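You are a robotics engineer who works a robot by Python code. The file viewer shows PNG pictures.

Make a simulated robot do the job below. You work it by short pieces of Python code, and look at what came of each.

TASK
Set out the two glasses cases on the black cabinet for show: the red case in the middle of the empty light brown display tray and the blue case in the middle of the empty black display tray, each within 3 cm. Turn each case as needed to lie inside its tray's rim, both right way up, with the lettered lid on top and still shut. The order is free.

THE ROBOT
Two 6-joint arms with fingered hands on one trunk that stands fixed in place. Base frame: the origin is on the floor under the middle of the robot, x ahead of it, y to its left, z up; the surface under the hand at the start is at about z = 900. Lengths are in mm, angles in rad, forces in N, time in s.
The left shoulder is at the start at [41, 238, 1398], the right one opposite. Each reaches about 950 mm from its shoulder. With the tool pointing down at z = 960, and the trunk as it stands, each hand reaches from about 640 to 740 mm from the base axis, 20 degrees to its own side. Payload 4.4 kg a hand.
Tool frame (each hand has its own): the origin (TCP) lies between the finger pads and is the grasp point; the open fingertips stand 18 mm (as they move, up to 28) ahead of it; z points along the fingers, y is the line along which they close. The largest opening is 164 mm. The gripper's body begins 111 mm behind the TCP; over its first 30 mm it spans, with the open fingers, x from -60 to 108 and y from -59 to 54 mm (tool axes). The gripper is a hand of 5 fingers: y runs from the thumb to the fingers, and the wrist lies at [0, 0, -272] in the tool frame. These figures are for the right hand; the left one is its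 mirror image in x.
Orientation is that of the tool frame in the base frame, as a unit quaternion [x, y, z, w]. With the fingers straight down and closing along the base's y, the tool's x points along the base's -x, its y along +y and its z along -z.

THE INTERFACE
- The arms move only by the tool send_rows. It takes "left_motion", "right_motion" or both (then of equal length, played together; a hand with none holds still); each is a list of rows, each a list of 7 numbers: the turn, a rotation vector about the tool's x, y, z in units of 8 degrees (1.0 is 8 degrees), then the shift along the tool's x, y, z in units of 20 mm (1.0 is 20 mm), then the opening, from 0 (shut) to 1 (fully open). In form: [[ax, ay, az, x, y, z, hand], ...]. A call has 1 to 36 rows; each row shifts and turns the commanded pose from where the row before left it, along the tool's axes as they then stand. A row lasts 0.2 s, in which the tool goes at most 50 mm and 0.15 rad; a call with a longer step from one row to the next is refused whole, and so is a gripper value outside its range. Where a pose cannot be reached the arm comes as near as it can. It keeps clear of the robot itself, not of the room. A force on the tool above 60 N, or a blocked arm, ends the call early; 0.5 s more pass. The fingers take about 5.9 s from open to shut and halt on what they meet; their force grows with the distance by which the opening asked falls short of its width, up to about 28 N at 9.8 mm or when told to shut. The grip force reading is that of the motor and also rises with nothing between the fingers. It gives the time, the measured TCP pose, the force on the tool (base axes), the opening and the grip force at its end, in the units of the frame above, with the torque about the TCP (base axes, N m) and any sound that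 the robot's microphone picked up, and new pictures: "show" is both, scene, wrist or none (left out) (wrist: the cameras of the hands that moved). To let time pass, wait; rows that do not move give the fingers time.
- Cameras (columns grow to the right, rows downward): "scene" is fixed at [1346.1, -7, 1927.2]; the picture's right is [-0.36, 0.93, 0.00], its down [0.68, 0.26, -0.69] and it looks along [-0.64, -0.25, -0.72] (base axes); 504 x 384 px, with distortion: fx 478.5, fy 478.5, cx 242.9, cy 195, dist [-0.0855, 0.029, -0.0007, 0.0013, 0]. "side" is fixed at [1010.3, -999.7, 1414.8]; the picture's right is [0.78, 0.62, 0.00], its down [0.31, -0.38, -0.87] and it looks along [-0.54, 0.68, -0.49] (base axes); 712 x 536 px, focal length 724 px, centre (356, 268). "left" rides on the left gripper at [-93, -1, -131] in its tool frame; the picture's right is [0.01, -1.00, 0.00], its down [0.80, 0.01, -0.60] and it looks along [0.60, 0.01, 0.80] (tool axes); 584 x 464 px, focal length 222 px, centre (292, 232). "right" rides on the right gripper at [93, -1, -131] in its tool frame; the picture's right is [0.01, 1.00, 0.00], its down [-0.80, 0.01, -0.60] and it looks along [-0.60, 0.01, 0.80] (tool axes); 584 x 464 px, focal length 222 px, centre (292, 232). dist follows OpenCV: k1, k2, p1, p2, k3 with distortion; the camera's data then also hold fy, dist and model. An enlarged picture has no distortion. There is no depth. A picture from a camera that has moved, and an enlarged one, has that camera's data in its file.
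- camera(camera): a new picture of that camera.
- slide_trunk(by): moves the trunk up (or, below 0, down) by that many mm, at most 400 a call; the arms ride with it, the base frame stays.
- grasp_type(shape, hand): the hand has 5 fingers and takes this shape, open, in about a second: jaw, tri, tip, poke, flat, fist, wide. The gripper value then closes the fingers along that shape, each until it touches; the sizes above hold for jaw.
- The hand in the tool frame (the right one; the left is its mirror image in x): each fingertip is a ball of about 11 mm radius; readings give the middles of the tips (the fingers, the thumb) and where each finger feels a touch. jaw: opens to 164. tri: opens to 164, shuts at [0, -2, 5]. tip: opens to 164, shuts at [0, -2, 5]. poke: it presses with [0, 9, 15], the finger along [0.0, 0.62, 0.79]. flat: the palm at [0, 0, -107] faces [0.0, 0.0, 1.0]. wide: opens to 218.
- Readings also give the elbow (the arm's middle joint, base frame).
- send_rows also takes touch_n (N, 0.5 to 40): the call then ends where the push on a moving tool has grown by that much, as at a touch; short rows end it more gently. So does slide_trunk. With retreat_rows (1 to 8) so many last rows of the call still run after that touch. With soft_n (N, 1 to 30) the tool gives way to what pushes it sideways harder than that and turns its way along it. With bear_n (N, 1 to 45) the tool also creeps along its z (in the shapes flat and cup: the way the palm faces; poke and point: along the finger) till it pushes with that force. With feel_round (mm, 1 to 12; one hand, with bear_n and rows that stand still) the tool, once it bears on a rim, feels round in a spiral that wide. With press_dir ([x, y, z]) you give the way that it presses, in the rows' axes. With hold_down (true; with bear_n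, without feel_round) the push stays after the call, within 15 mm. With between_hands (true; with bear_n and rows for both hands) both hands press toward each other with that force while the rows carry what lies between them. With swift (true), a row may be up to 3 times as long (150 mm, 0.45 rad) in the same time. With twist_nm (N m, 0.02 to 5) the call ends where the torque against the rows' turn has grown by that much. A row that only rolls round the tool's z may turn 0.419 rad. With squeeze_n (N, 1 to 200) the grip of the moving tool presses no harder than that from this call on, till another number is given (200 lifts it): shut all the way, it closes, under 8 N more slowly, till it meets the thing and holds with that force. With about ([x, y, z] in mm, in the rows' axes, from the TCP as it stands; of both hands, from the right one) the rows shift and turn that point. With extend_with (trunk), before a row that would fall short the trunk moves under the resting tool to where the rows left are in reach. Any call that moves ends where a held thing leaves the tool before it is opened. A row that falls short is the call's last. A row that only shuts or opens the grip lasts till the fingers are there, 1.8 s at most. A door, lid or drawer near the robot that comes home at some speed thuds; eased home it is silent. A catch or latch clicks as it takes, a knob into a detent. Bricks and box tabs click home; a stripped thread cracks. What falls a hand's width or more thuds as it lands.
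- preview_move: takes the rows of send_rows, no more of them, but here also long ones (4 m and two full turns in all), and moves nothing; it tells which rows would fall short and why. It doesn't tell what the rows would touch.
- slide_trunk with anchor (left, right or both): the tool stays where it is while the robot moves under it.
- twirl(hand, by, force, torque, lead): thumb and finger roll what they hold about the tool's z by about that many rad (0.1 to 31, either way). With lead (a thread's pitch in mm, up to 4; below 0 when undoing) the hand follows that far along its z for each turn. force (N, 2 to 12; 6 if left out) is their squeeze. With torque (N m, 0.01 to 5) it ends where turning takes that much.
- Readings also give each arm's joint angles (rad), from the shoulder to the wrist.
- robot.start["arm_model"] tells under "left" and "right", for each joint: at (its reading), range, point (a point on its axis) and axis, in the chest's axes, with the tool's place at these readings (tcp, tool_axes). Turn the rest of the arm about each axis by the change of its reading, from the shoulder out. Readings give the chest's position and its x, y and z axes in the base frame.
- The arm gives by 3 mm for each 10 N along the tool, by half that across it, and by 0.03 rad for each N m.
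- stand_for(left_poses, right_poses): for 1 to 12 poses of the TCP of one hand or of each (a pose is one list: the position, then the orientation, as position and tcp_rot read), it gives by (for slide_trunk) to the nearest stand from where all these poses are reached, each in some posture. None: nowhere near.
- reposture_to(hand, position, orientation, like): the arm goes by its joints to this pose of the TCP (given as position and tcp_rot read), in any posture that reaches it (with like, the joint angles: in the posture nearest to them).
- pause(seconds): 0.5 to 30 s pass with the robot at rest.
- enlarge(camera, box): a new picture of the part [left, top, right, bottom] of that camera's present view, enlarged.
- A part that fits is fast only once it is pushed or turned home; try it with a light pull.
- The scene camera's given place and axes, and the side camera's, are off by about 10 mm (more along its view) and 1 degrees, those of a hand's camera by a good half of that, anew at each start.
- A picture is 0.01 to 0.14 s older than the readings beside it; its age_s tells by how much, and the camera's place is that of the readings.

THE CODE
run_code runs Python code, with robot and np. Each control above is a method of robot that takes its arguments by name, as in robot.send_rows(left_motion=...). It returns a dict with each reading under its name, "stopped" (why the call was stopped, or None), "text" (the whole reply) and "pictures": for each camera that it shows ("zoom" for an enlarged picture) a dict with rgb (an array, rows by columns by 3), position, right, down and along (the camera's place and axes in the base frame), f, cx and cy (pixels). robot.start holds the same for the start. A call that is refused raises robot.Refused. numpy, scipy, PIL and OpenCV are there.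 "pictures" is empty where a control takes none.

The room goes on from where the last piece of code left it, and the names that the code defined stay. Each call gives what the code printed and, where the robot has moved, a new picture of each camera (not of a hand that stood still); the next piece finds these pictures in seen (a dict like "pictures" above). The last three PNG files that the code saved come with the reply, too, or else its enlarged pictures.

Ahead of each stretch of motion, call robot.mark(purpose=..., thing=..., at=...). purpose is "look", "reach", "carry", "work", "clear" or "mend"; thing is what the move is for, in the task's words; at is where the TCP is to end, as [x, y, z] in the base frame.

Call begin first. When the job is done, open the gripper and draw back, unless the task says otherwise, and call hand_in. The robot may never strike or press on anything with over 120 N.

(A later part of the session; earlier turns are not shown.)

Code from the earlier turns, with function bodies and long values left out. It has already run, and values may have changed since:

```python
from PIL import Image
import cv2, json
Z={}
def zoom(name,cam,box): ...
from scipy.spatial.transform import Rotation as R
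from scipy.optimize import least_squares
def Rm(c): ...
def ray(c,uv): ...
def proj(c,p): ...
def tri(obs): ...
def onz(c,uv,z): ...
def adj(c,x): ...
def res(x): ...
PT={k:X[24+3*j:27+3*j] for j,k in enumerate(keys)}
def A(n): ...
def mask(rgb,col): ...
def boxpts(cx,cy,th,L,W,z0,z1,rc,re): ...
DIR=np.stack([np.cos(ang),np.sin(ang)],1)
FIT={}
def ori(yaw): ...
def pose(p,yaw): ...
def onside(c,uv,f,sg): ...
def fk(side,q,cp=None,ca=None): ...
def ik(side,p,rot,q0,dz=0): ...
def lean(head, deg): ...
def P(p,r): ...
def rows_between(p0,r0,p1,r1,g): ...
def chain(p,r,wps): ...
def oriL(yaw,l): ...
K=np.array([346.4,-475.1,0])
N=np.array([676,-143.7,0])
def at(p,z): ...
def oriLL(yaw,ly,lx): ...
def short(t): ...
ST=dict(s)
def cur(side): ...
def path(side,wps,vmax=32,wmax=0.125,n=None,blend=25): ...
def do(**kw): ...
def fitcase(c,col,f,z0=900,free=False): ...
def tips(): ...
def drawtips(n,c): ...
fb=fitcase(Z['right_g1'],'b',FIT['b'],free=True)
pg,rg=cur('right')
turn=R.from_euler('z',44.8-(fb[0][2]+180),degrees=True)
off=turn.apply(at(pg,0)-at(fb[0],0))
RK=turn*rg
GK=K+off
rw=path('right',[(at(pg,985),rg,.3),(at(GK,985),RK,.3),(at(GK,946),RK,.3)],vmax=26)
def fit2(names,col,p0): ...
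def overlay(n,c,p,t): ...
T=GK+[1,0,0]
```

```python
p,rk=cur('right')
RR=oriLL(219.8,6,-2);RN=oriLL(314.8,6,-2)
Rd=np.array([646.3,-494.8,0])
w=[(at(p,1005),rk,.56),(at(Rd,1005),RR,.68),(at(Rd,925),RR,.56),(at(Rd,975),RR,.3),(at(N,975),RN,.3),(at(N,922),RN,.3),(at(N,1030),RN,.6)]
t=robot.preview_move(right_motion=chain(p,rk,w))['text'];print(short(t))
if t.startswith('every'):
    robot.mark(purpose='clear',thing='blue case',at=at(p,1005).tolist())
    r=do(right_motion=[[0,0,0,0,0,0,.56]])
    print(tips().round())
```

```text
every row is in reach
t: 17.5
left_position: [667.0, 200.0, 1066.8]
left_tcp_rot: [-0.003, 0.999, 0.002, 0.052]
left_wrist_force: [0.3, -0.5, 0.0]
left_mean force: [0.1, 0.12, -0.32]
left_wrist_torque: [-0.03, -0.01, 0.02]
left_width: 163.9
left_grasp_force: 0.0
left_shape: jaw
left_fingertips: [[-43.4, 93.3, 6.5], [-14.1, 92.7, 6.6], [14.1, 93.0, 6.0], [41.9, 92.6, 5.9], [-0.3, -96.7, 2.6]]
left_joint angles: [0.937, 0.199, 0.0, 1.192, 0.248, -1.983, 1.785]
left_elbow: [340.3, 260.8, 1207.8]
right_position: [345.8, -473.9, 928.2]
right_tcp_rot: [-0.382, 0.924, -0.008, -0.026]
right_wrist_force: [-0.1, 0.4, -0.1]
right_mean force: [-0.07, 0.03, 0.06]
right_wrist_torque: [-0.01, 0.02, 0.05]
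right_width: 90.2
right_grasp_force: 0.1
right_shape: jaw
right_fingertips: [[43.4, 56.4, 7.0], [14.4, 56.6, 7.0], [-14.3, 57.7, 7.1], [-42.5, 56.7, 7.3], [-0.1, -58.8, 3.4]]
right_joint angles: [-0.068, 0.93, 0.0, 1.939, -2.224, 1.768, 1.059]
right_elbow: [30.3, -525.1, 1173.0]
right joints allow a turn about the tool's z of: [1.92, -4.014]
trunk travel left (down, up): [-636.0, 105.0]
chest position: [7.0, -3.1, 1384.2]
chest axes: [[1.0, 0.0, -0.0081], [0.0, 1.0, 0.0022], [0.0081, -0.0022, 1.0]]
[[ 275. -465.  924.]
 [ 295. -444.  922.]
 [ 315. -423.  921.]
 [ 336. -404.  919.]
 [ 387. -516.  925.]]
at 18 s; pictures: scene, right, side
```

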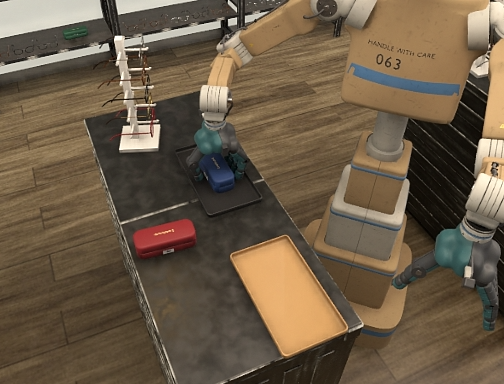

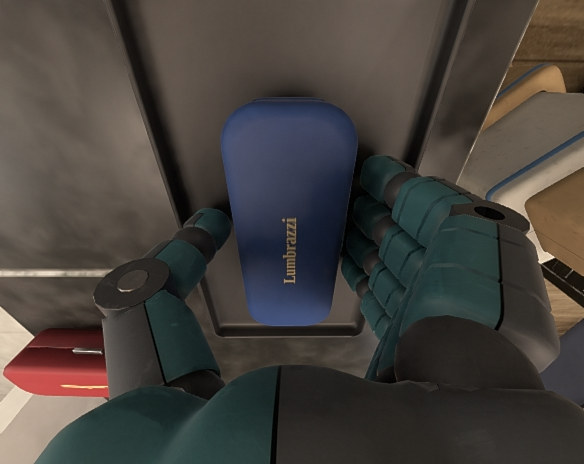

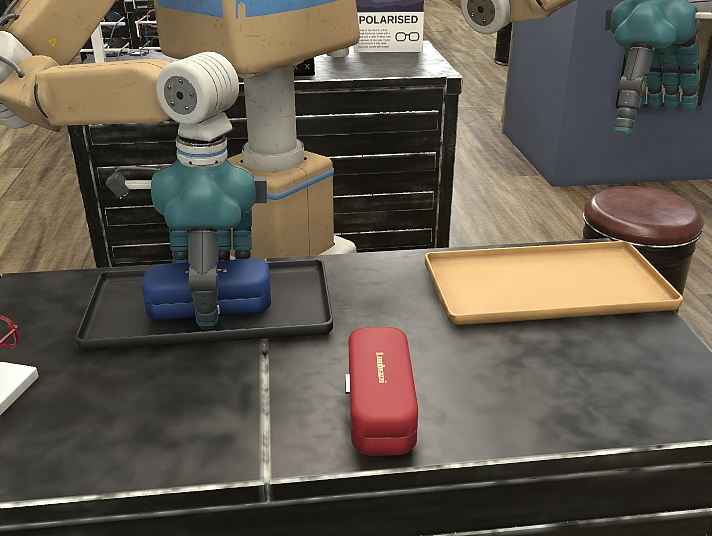

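```python
p,rk=cur('right')
rw=path('right',[(at(p,1018),rk,.56),(at(Rd,1015),RR,.64),(at(Rd,985),RR,.64)],vmax=27,blend=22)
print(len(rw),short(robot.preview_move(right_motion=rw)['text']))
robot.mark(purpose='reach',thing='red case',at=at(Rd,985).tolist())
r=do(right_motion=rw)
zoom('right_h2','right',[170,70,430,340])
fr=fitcase(Z['right_h2'],'r',FIT['r'],free=True);print(fr)
```

```text
19 every row is in reach
t: 21.7
left_position: [666.9, 200.0, 1066.6]
left_tcp_rot: [-0.003, 0.999, 0.002, 0.052]
left_wrist_force: [0.0, 0.2, 0.5]
left_wrist_torque: [-0.01, 0.0, -0.04]
left_width: 163.9
left_grasp_force: 0.0
left_shape: jaw
left_fingertips: [[-43.4, 93.3, 6.5], [-14.1, 92.7, 6.6], [14.1, 93.0, 6.0], [41.9, 92.6, 5.9], [-0.3, -96.7, 2.6]]
left_joint angles: [0.93, 0.197, 0.0, 1.21, 0.246, -1.991, 1.789]
left_elbow: [339.1, 261.1, 1204.9]
right_position: [647.4, -497.4, 984.7]
right_tcp_rot: [0.903, -0.425, 0.055, 0.007]
right_wrist_force: [0.1, -0.2, -0.3]
right_wrist_torque: [-0.01, 0.0, 0.01]
right_width: 103.4
right_grasp_force: 0.0
right_shape: jaw
right_fingertips: [[42.6, 63.0, 6.6], [14.1, 63.5, 7.2], [-13.8, 63.3, 7.3], [-43.4, 63.2, 6.7], [0.2, -65.6, 3.2]]
right_joint angles: [0.782, 0.639, 0.0, 0.925, -2.644, 1.67, -0.846]
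right_elbow: [290.3, -417.9, 1218.8]
right joints allow a turn about the tool's z of: [3.84, -2.094]
trunk travel left (down, up): [-636.0, 105.0]
chest position: [11.9, -2.2, 1382.9]
chest axes: [[0.9999, 0.0001, -0.0103], [0.0, 1.0, 0.0019], [0.0103, -0.0019, 0.9999]]
(array([ 645.9, -491.9,  -50.3,   -1.3]), 0.51)
at 22 s; pictures: scene, right, side, right_h2.png
```

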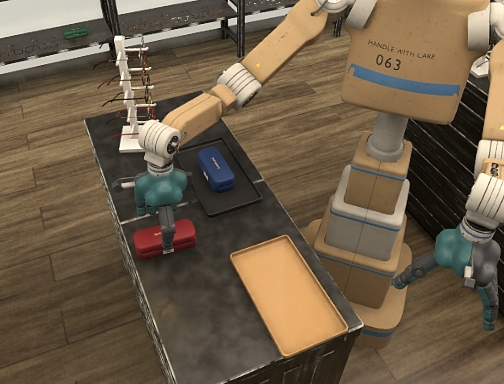

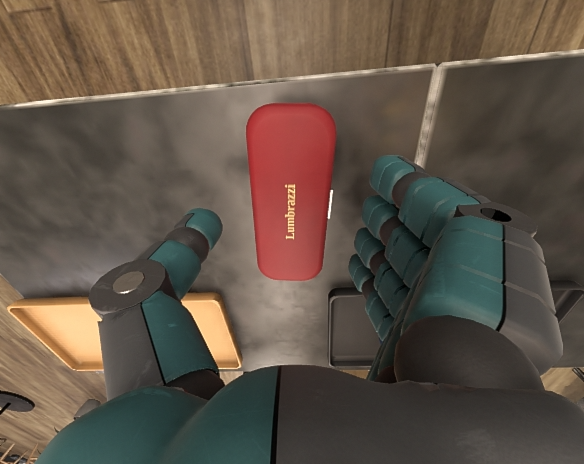

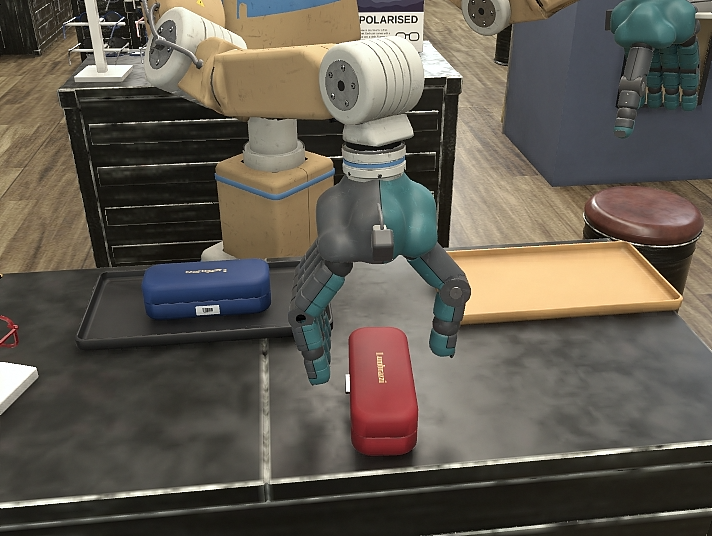

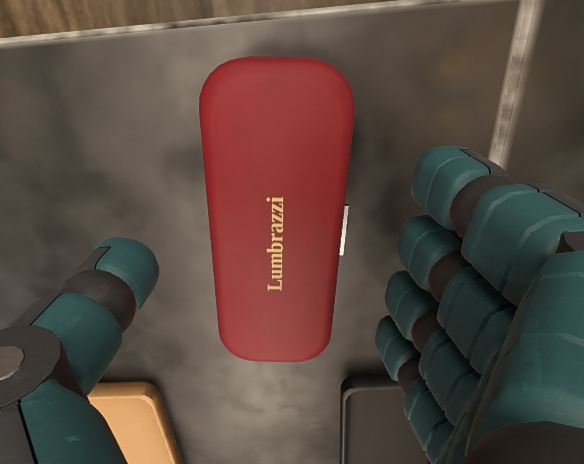

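```python
Rd=np.array([645.8,-493.0,0])
G=at(Rd,926)+RR.apply([0,2,0])
robot.mark(purpose='reach',thing='red case',at=G.tolist())
r=do(right_motion=path('right',[(G,RR,.56)],vmax=15),touch_n=6)
print(tips().round(1))
if not r['stopped']:
    r=do(right_motion=[[0,0,0,0,0,0,.3]]*2,squeeze_n=16)
    print(tips().round(1))
```

```text
t: 24.5
left_position: [667.0, 200.9, 1067.3]
left_tcp_rot: [-0.003, 0.999, 0.002, 0.052]
left_wrist_force: [0.4, 0.1, -0.3]
left_wrist_torque: [-0.02, -0.02, 0.01]
left_width: 163.9
left_grasp_force: 0.0
left_shape: jaw
left_fingertips: [[-43.4, 93.3, 6.5], [-14.1, 92.7, 6.6], [14.1, 93.0, 6.0], [41.9, 92.6, 5.9], [-0.3, -96.7, 2.6]]
left_joint angles: [0.932, 0.197, 0.0, 1.21, 0.246, -1.99, 1.789]
left_elbow: [339.1, 261.1, 1204.9]
right_position: [644.0, -496.1, 925.7]
right_tcp_rot: [0.904, -0.425, 0.055, 0.007]
right_wrist_force: [0.2, -0.9, 2.4]
right_wrist_torque: [-0.04, 0.09, 0.03]
right_width: 91.6
right_grasp_force: 0.1
right_shape: jaw
right_fingertips: [[43.4, 56.5, 7.4], [13.7, 56.9, 7.3], [-14.2, 57.5, 6.3], [-43.5, 56.8, 7.3], [-0.1, -60.3, 3.0]]
right_touch: [-, -, -, [-48.6, 63.0, 19.1], -]
right_joint angles: [0.752, 0.59, 0.0, 0.827, -2.679, 1.541, -0.869]
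right_elbow: [287.0, -402.0, 1203.7]
right joints allow a turn about the tool's z of: [3.84, -2.094]
trunk travel left (down, up): [-636.0, 105.0]
chest position: [11.7, -1.8, 1382.9]
chest axes: [[0.9999, 0.0001, -0.0101], [0.0, 1.0, 0.0016], [0.0101, -0.0016, 0.9999]]
[[ 628.7 -565.9  921. ]
 [ 609.6 -543.4  917.9]
 [ 591.4 -522.3  916. ]
 [ 573.5 -499.5  911.9]
 [ 690.6 -457.7  924.8]]
t: 26.3
left_position: [667.1, 200.6, 1067.3]
left_tcp_rot: [-0.003, 0.999, 0.002, 0.052]
left_wrist_force: [-0.2, 0.0, 0.4]
left_mean force: [-0.02, -0.16, 0.11]
left_wrist_torque: [-0.01, -0.01, 0.0]
left_width: 163.9
left_grasp_force: 0.1
left_shape: jaw
left_fingertips: [[-43.4, 93.3, 6.5], [-14.1, 92.7, 6.6], [14.1, 93.0, 6.0], [41.9, 92.6, 5.9], [-0.3, -96.7, 2.6]]
left_joint angles: [0.932, 0.197, 0.0, 1.208, 0.246, -1.99, 1.789]
left_elbow: [339.1, 261.1, 1204.9]
right_position: [643.8, -495.8, 925.5]
right_tcp_rot: [0.903, -0.425, 0.055, 0.007]
right_wrist_force: [-0.3, 0.1, 0.5]
right_mean force: [0.01, -0.03, 1.52]
right_wrist_torque: [0.02, 0.15, 0.01]
right_width: 64.3
right_grasp_force: 15.7
right_shape: jaw
right_fingertips: [[42.6, 42.6, 6.4], [14.3, 43.3, 6.1], [-14.2, 43.3, 5.6], [-42.8, 43.1, 5.8], [-0.4, -46.3, 3.0]]
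right_touch: [[43.0, 33.0, 7.4], [14.9, 37.8, -2.6], [-13.5, 34.8, 1.6], [-45.7, 39.3, 10.7], [-0.3, -34.9, 1.6]]
right_joint angles: [0.752, 0.588, 0.0, 0.826, -2.679, 1.543, -0.869]
right_elbow: [287.0, -402.0, 1203.7]
right joints allow a turn about the tool's z of: [3.84, -2.094]
trunk travel left (down, up): [-636.0, 105.0]
chest position: [11.7, -1.9, 1382.9]
chest axes: [[0.9999, 0.0, -0.0102], [0.0, 1.0, 0.0017], [0.0102, -0.0017, 0.9999]]
[[ 638.6 -556.1  922.2]
 [ 620.1 -534.8  919.5]
 [ 602.  -512.9  917. ]
 [ 584.1 -490.8  913.8]
 [ 679.4 -466.1  924.1]]
at 26 s; pictures: scene, right, side
```

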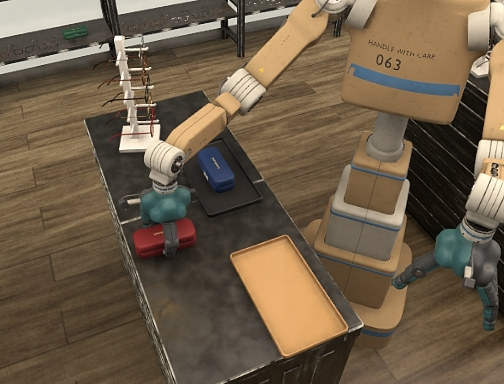

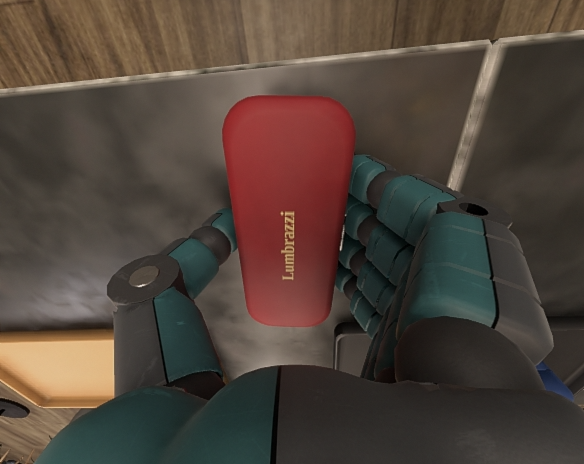

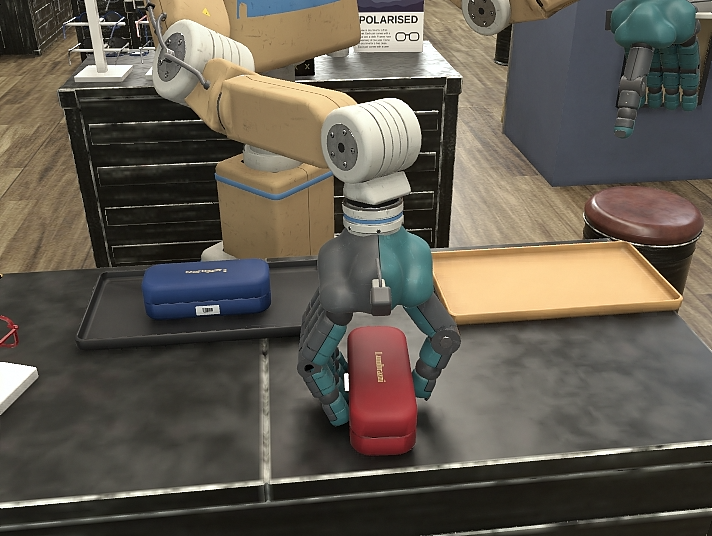

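```python
zoom('right_g2','right',[170,70,430,340])
fr=fitcase(Z['right_g2'],'r',FIT['r'],free=True);print(fr)
pg,rg=cur('right')
turn=R.from_euler('z',44.8-fr[0][2],degrees=True)
off=turn.apply(at(pg,0)-at(fr[0],0));RN=turn*rg;GN=N+off;print(off,GN)
rw=path('right',[(at(pg,980),rg,.3),(at(GN,980),RN,.3),(at(GN,948),RN,.3)],vmax=26)
t=robot.preview_move(right_motion=rw+chain(at(GN,948),RN,[(at(GN,922),RN,.3)]))['text'];print(len(rw),short(t))
if t.startswith('every') and np.linalg.norm(off)<8:
    robot.mark(purpose='carry',thing='red case',at=at(GN,930).tolist())
    r=do(right_motion=rw)
    zoom('side_n','side',[410,160,700,378]);zoom('scene_n','scene',[200,225,384,365])
    for n in('side_n','scene_n'):overlay(n,A(n),[N[0],N[1],44.8,900+ST['right_position'][2]-pg[2]],'n')
```

```text
(array([ 642.8, -493.9,  -50.1,   -1.9]), 1.08)
[1.80763914 1.15863745 0.        ] [ 677.80763914 -142.54136255    0.        ]
19 every row is in reach
t: 30.7
left_position: [667.6, 201.4, 1066.8]
left_tcp_rot: [-0.003, 0.999, 0.001, 0.052]
left_wrist_force: [0.2, -0.2, -0.3]
left_wrist_torque: [0.03, -0.05, 0.0]
left_width: 163.9
left_grasp_force: 0.1
left_shape: jaw
left_fingertips: [[-43.4, 93.3, 6.5], [-14.1, 92.7, 6.6], [14.1, 93.0, 6.0], [41.9, 92.6, 5.9], [-0.3, -96.7, 2.6]]
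left_joint angles: [0.93, 0.195, 0.0, 1.213, 0.244, -1.993, 1.791]
left_elbow: [339.1, 261.1, 1204.9]
right_position: [679.2, -137.4, 948.5]
right_tcp_rot: [0.924, 0.379, 0.04, -0.041]
right_wrist_force: [0.4, 0.1, -1.9]
right_wrist_torque: [-0.01, 0.01, 0.02]
right_width: 64.2
right_grasp_force: 16.0
right_shape: jaw
right_fingertips: [[42.6, 42.6, 6.4], [14.3, 43.3, 6.1], [-14.2, 43.3, 5.6], [-42.8, 43.1, 5.8], [-0.4, -46.3, 3.0]]
right_touch: [[43.5, 33.7, 7.2], [14.3, 38.1, -3.3], [-13.2, 34.8, 2.2], [-42.3, 33.9, 7.0], [-0.3, -35.1, 1.2]]
right_joint angles: [0.934, 0.099, 0.0, 0.855, -2.868, 1.674, -2.142]
right_elbow: [334.4, -224.9, 1198.9]
right joints allow a turn about the tool's z of: [5.061, -0.698]
trunk travel left (down, up): [-636.0, 105.0]
chest position: [12.4, 0.7, 1384.0]
chest axes: [[0.9999, 0.0001, -0.0107], [-0.0001, 1.0, -0.0002], [0.0107, 0.0002, 0.9999]]
at 31 s; pictures: scene, right, side, right_g2.png, side_n.png, scene_n.png
```

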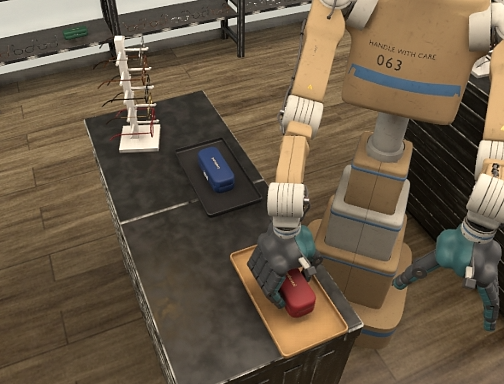

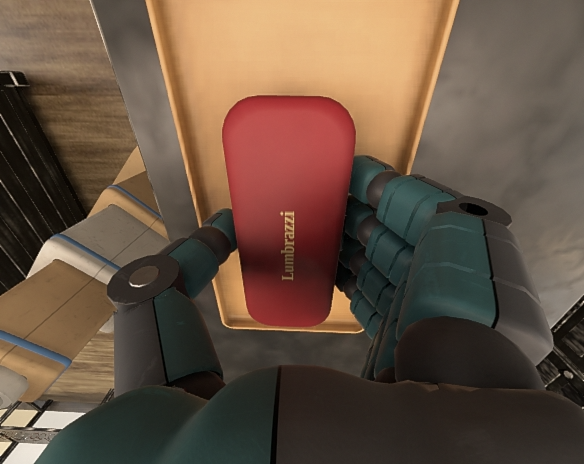

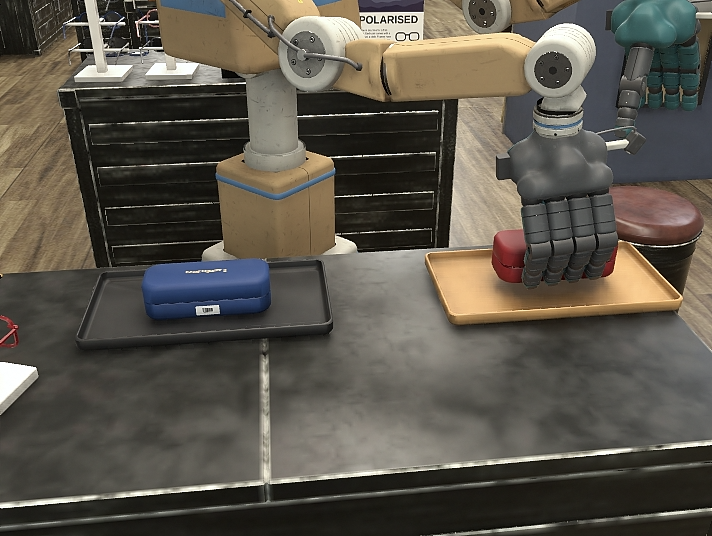

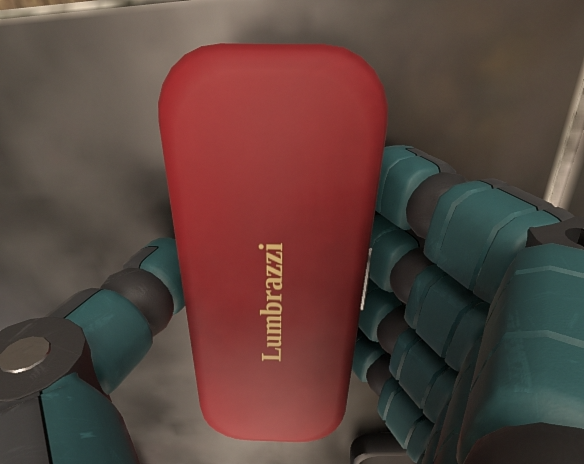

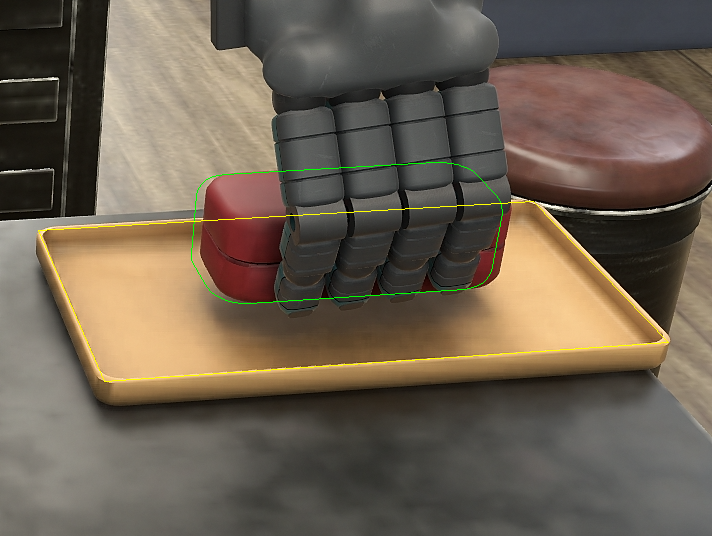

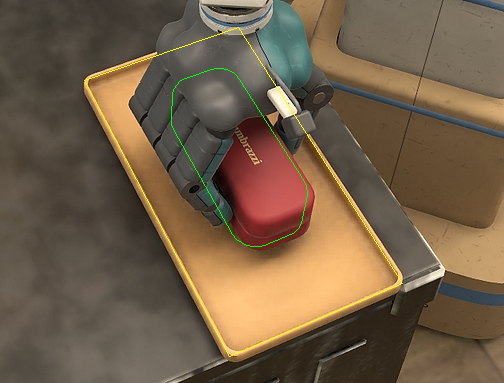

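```python
T=GN+[0,-0.5,0]
rw=path('right',[(at(T,937),RN,.3),(at(T,924),RN,.3)],vmax=4,blend=3)
t=robot.preview_move(right_motion=rw)['text'];print(short(t))
if t.startswith('every'):
    robot.mark(purpose='carry',thing='red case',at=at(T,930).tolist())
    r=do(right_motion=rw,touch_n=2.5)
```

```text
every row is in reach
t: 32.8
left_position: [668.4, 200.8, 1067.9]
left_tcp_rot: [-0.003, 0.999, 0.001, 0.052]
left_wrist_force: [-0.6, 0.1, 0.4]
left_wrist_torque: [-0.01, -0.05, -0.02]
left_width: 163.9
left_grasp_force: 0.1
left_shape: jaw
left_fingertips: [[-43.4, 93.3, 6.5], [-14.1, 92.7, 6.6], [14.1, 93.0, 6.0], [41.9, 92.6, 5.9], [-0.3, -96.7, 2.6]]
left_joint angles: [0.932, 0.195, 0.0, 1.213, 0.244, -1.993, 1.789]
left_elbow: [339.1, 261.1, 1204.9]
right_position: [678.2, -145.6, 930.3]
right_tcp_rot: [0.923, 0.379, 0.045, -0.04]
right_wrist_force: [0.5, -0.4, -0.9]
right_wrist_torque: [0.02, 0.0, 0.0]
right_width: 64.1
right_grasp_force: 16.1
right_shape: jaw
right_fingertips: [[42.6, 42.6, 6.4], [14.3, 43.3, 6.1], [-14.2, 43.3, 5.6], [-42.8, 43.1, 5.8], [-0.4, -46.3, 3.0]]
right_touch: [[43.5, 32.5, 6.5], [14.9, 38.1, -3.6], [-12.5, 35.0, 3.2], [-43.1, 34.4, 6.7], [-0.2, -34.9, 2.6]]
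right_joint angles: [0.913, 0.103, 0.0, 0.84, -2.869, 1.63, -2.155]
right_elbow: [331.3, -229.2, 1193.2]
right joints allow a turn about the tool's z of: [5.061, -0.698]
trunk travel left (down, up): [-636.0, 105.0]
chest position: [12.9, 0.6, 1384.0]
chest axes: [[0.9999, 0.0, -0.011], [0.0, 1.0, -0.0002], [0.011, 0.0002, 0.9999]]
stopped in row 8 (right hand): the force on the tool changed by as much as was asked; the commanded pose now lies on the row's line, as far along as the tool got
at 33 s; pictures: scene, right, side
```

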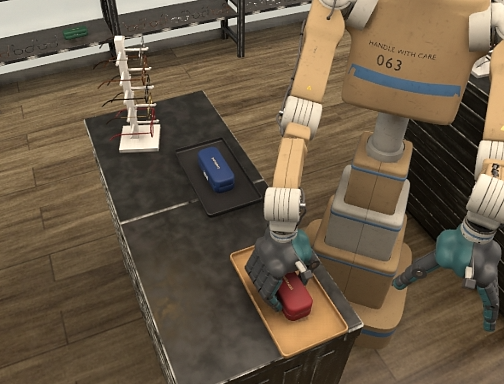

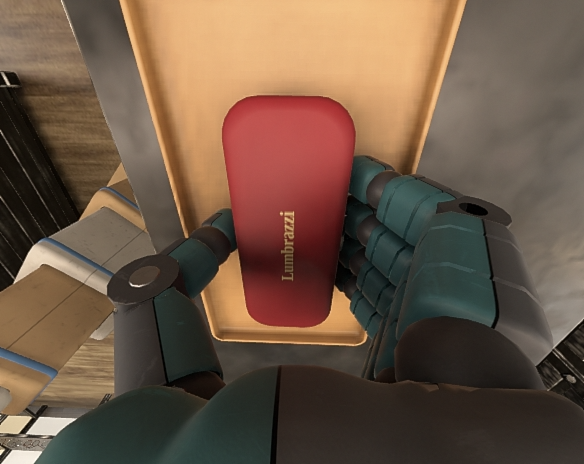

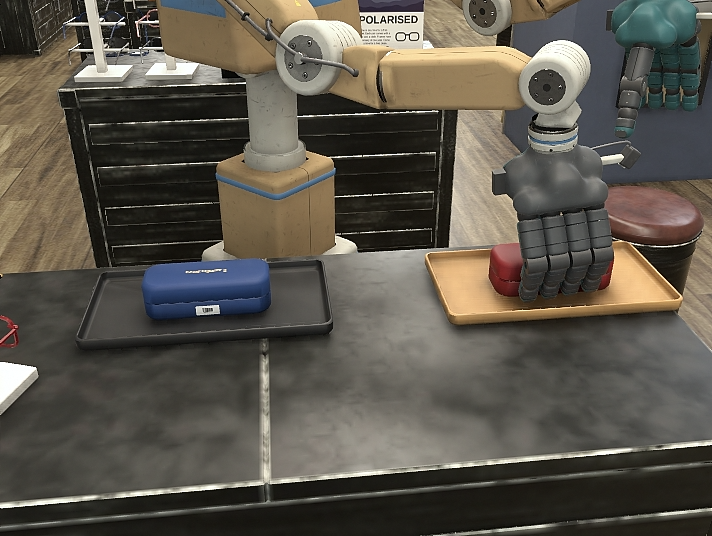

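```python
p,rn=cur('right')
up=lambda mm,g:[0,0,0]+[float(v) for v in rn.inv().apply([0,0,mm])/20]+[g]
E=at(p,1060)+[0,-45,0]
rw=[[0,0,0,0,0,0,.44]]+[up(1.5,.56)]*4+path('right',[(at(p,1015),rn,.56),(E,rn,.7)],vmax=22,blend=20)
t=robot.preview_move(right_motion=rw)['text'];print(short(t))
if t.startswith('every'):
    robot.mark(purpose='clear',thing='red case',at=(E+[0,0,6]).tolist())
    r=do(right_motion=rw)
    zoom('side_n','side',[410,160,700,378]);zoom('scene_n','scene',[200,225,384,365])
    zoom('side_k','side',[60,180,350,398]);zoom('scene_k','scene',[155,125,285,225])
    print('blue',fit2(['side_k','scene_k'],'b',[K[0],K[1],44.8,904]),K)
    overlay('scene_k',A('scene_k'),[K[0],K[1],44.8,904],'k')
    for n in('side_n','scene_n'):overlay(n,A(n),[N[0],N[1],44.8,904],'n')
```

```text
every row is in reach
t: 37.4
left_position: [667.0, 202.1, 1066.7]
left_tcp_rot: [-0.003, 0.999, 0.001, 0.052]
left_wrist_force: [-0.1, -0.2, 0.0]
left_wrist_torque: [0.01, -0.02, 0.03]
left_width: 163.9
left_grasp_force: 0.1
left_shape: jaw
left_fingertips: [[-43.4, 93.3, 6.5], [-14.1, 92.7, 6.6], [14.1, 93.0, 6.0], [41.9, 92.6, 5.9], [-0.3, -96.7, 2.6]]
left_joint angles: [0.93, 0.197, 0.0, 1.215, 0.244, -1.995, 1.791]
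left_elbow: [339.1, 261.1, 1204.9]
right_position: [675.5, -192.1, 1065.9]
right_tcp_rot: [0.923, 0.379, 0.046, -0.04]
right_wrist_force: [0.3, 0.5, 0.2]
right_wrist_torque: [-0.02, 0.0, 0.0]
right_width: 113.5
right_grasp_force: 0.1
right_shape: jaw
right_fingertips: [[43.0, 67.3, 5.5], [13.3, 68.1, 6.2], [-13.8, 68.2, 5.5], [-42.5, 68.0, 6.4], [-0.1, -70.6, 2.8]]
right_joint angles: [0.981, 0.241, 0.0, 1.086, -2.74, 1.948, -2.121]
right_elbow: [347.7, -269.6, 1221.2]
right joints allow a turn about the tool's z of: [5.061, -0.873]
trunk travel left (down, up): [-636.0, 105.0]
chest position: [12.5, 0.2, 1384.0]
chest axes: [[0.9999, 0.0, -0.0107], [0.0, 1.0, 0.0001], [0.0107, -0.0001, 0.9999]]
blue (array([ 346.5, -476.8,   45.4,  905.7]), 0.46303716201565237) [ 346.4 -475.1    0. ]
at 37 s; pictures: scene, right, side, scene_k.png, side_n.png, scene_n.png
```

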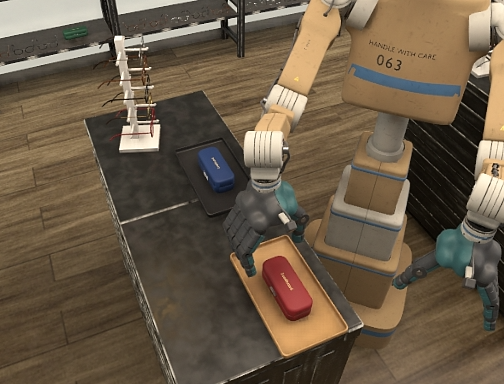

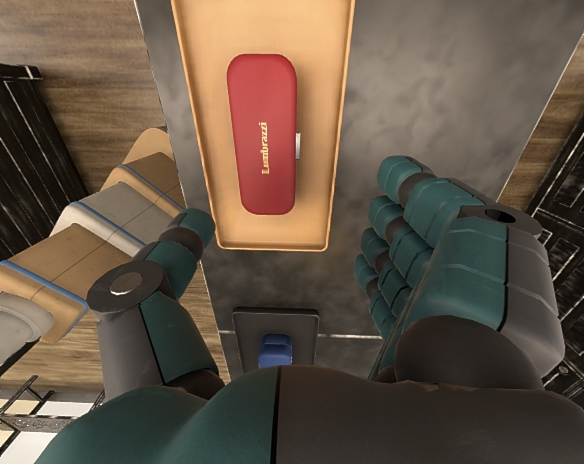

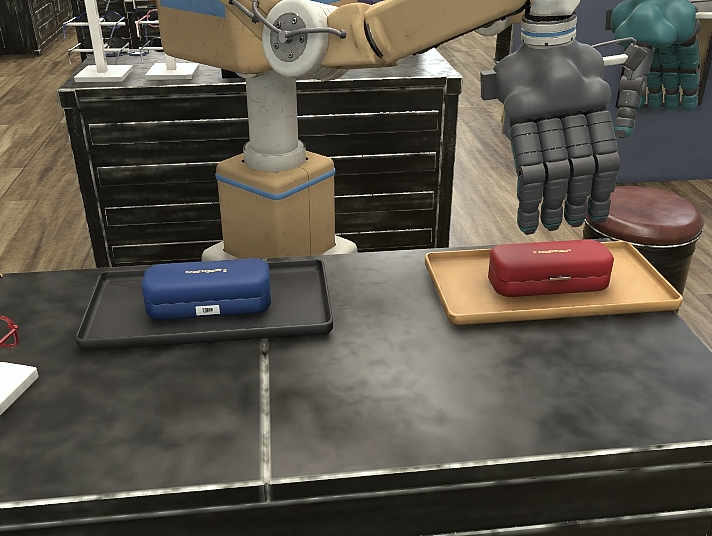

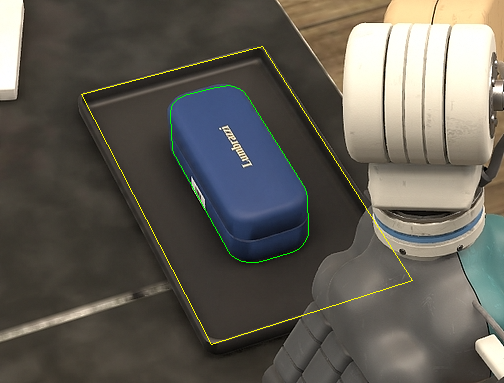

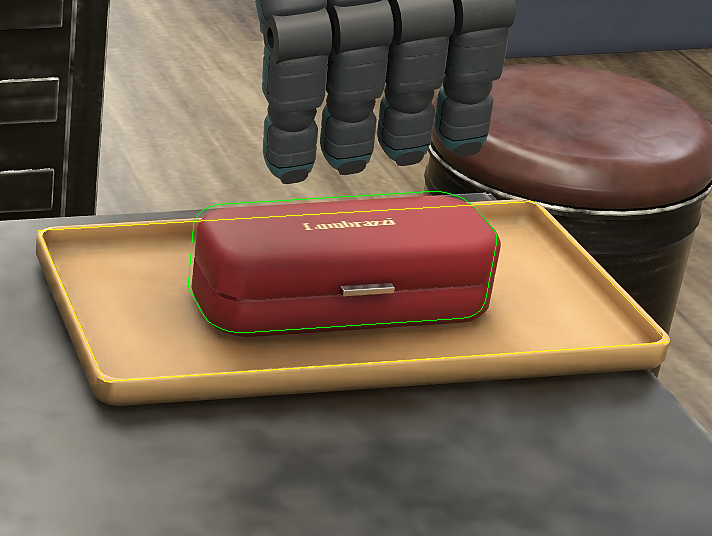

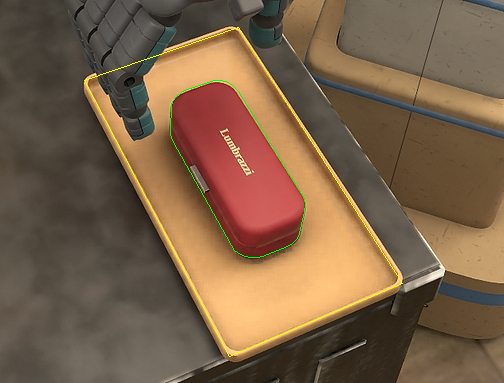

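Request:
hand_in()

```text
Handed in.
```

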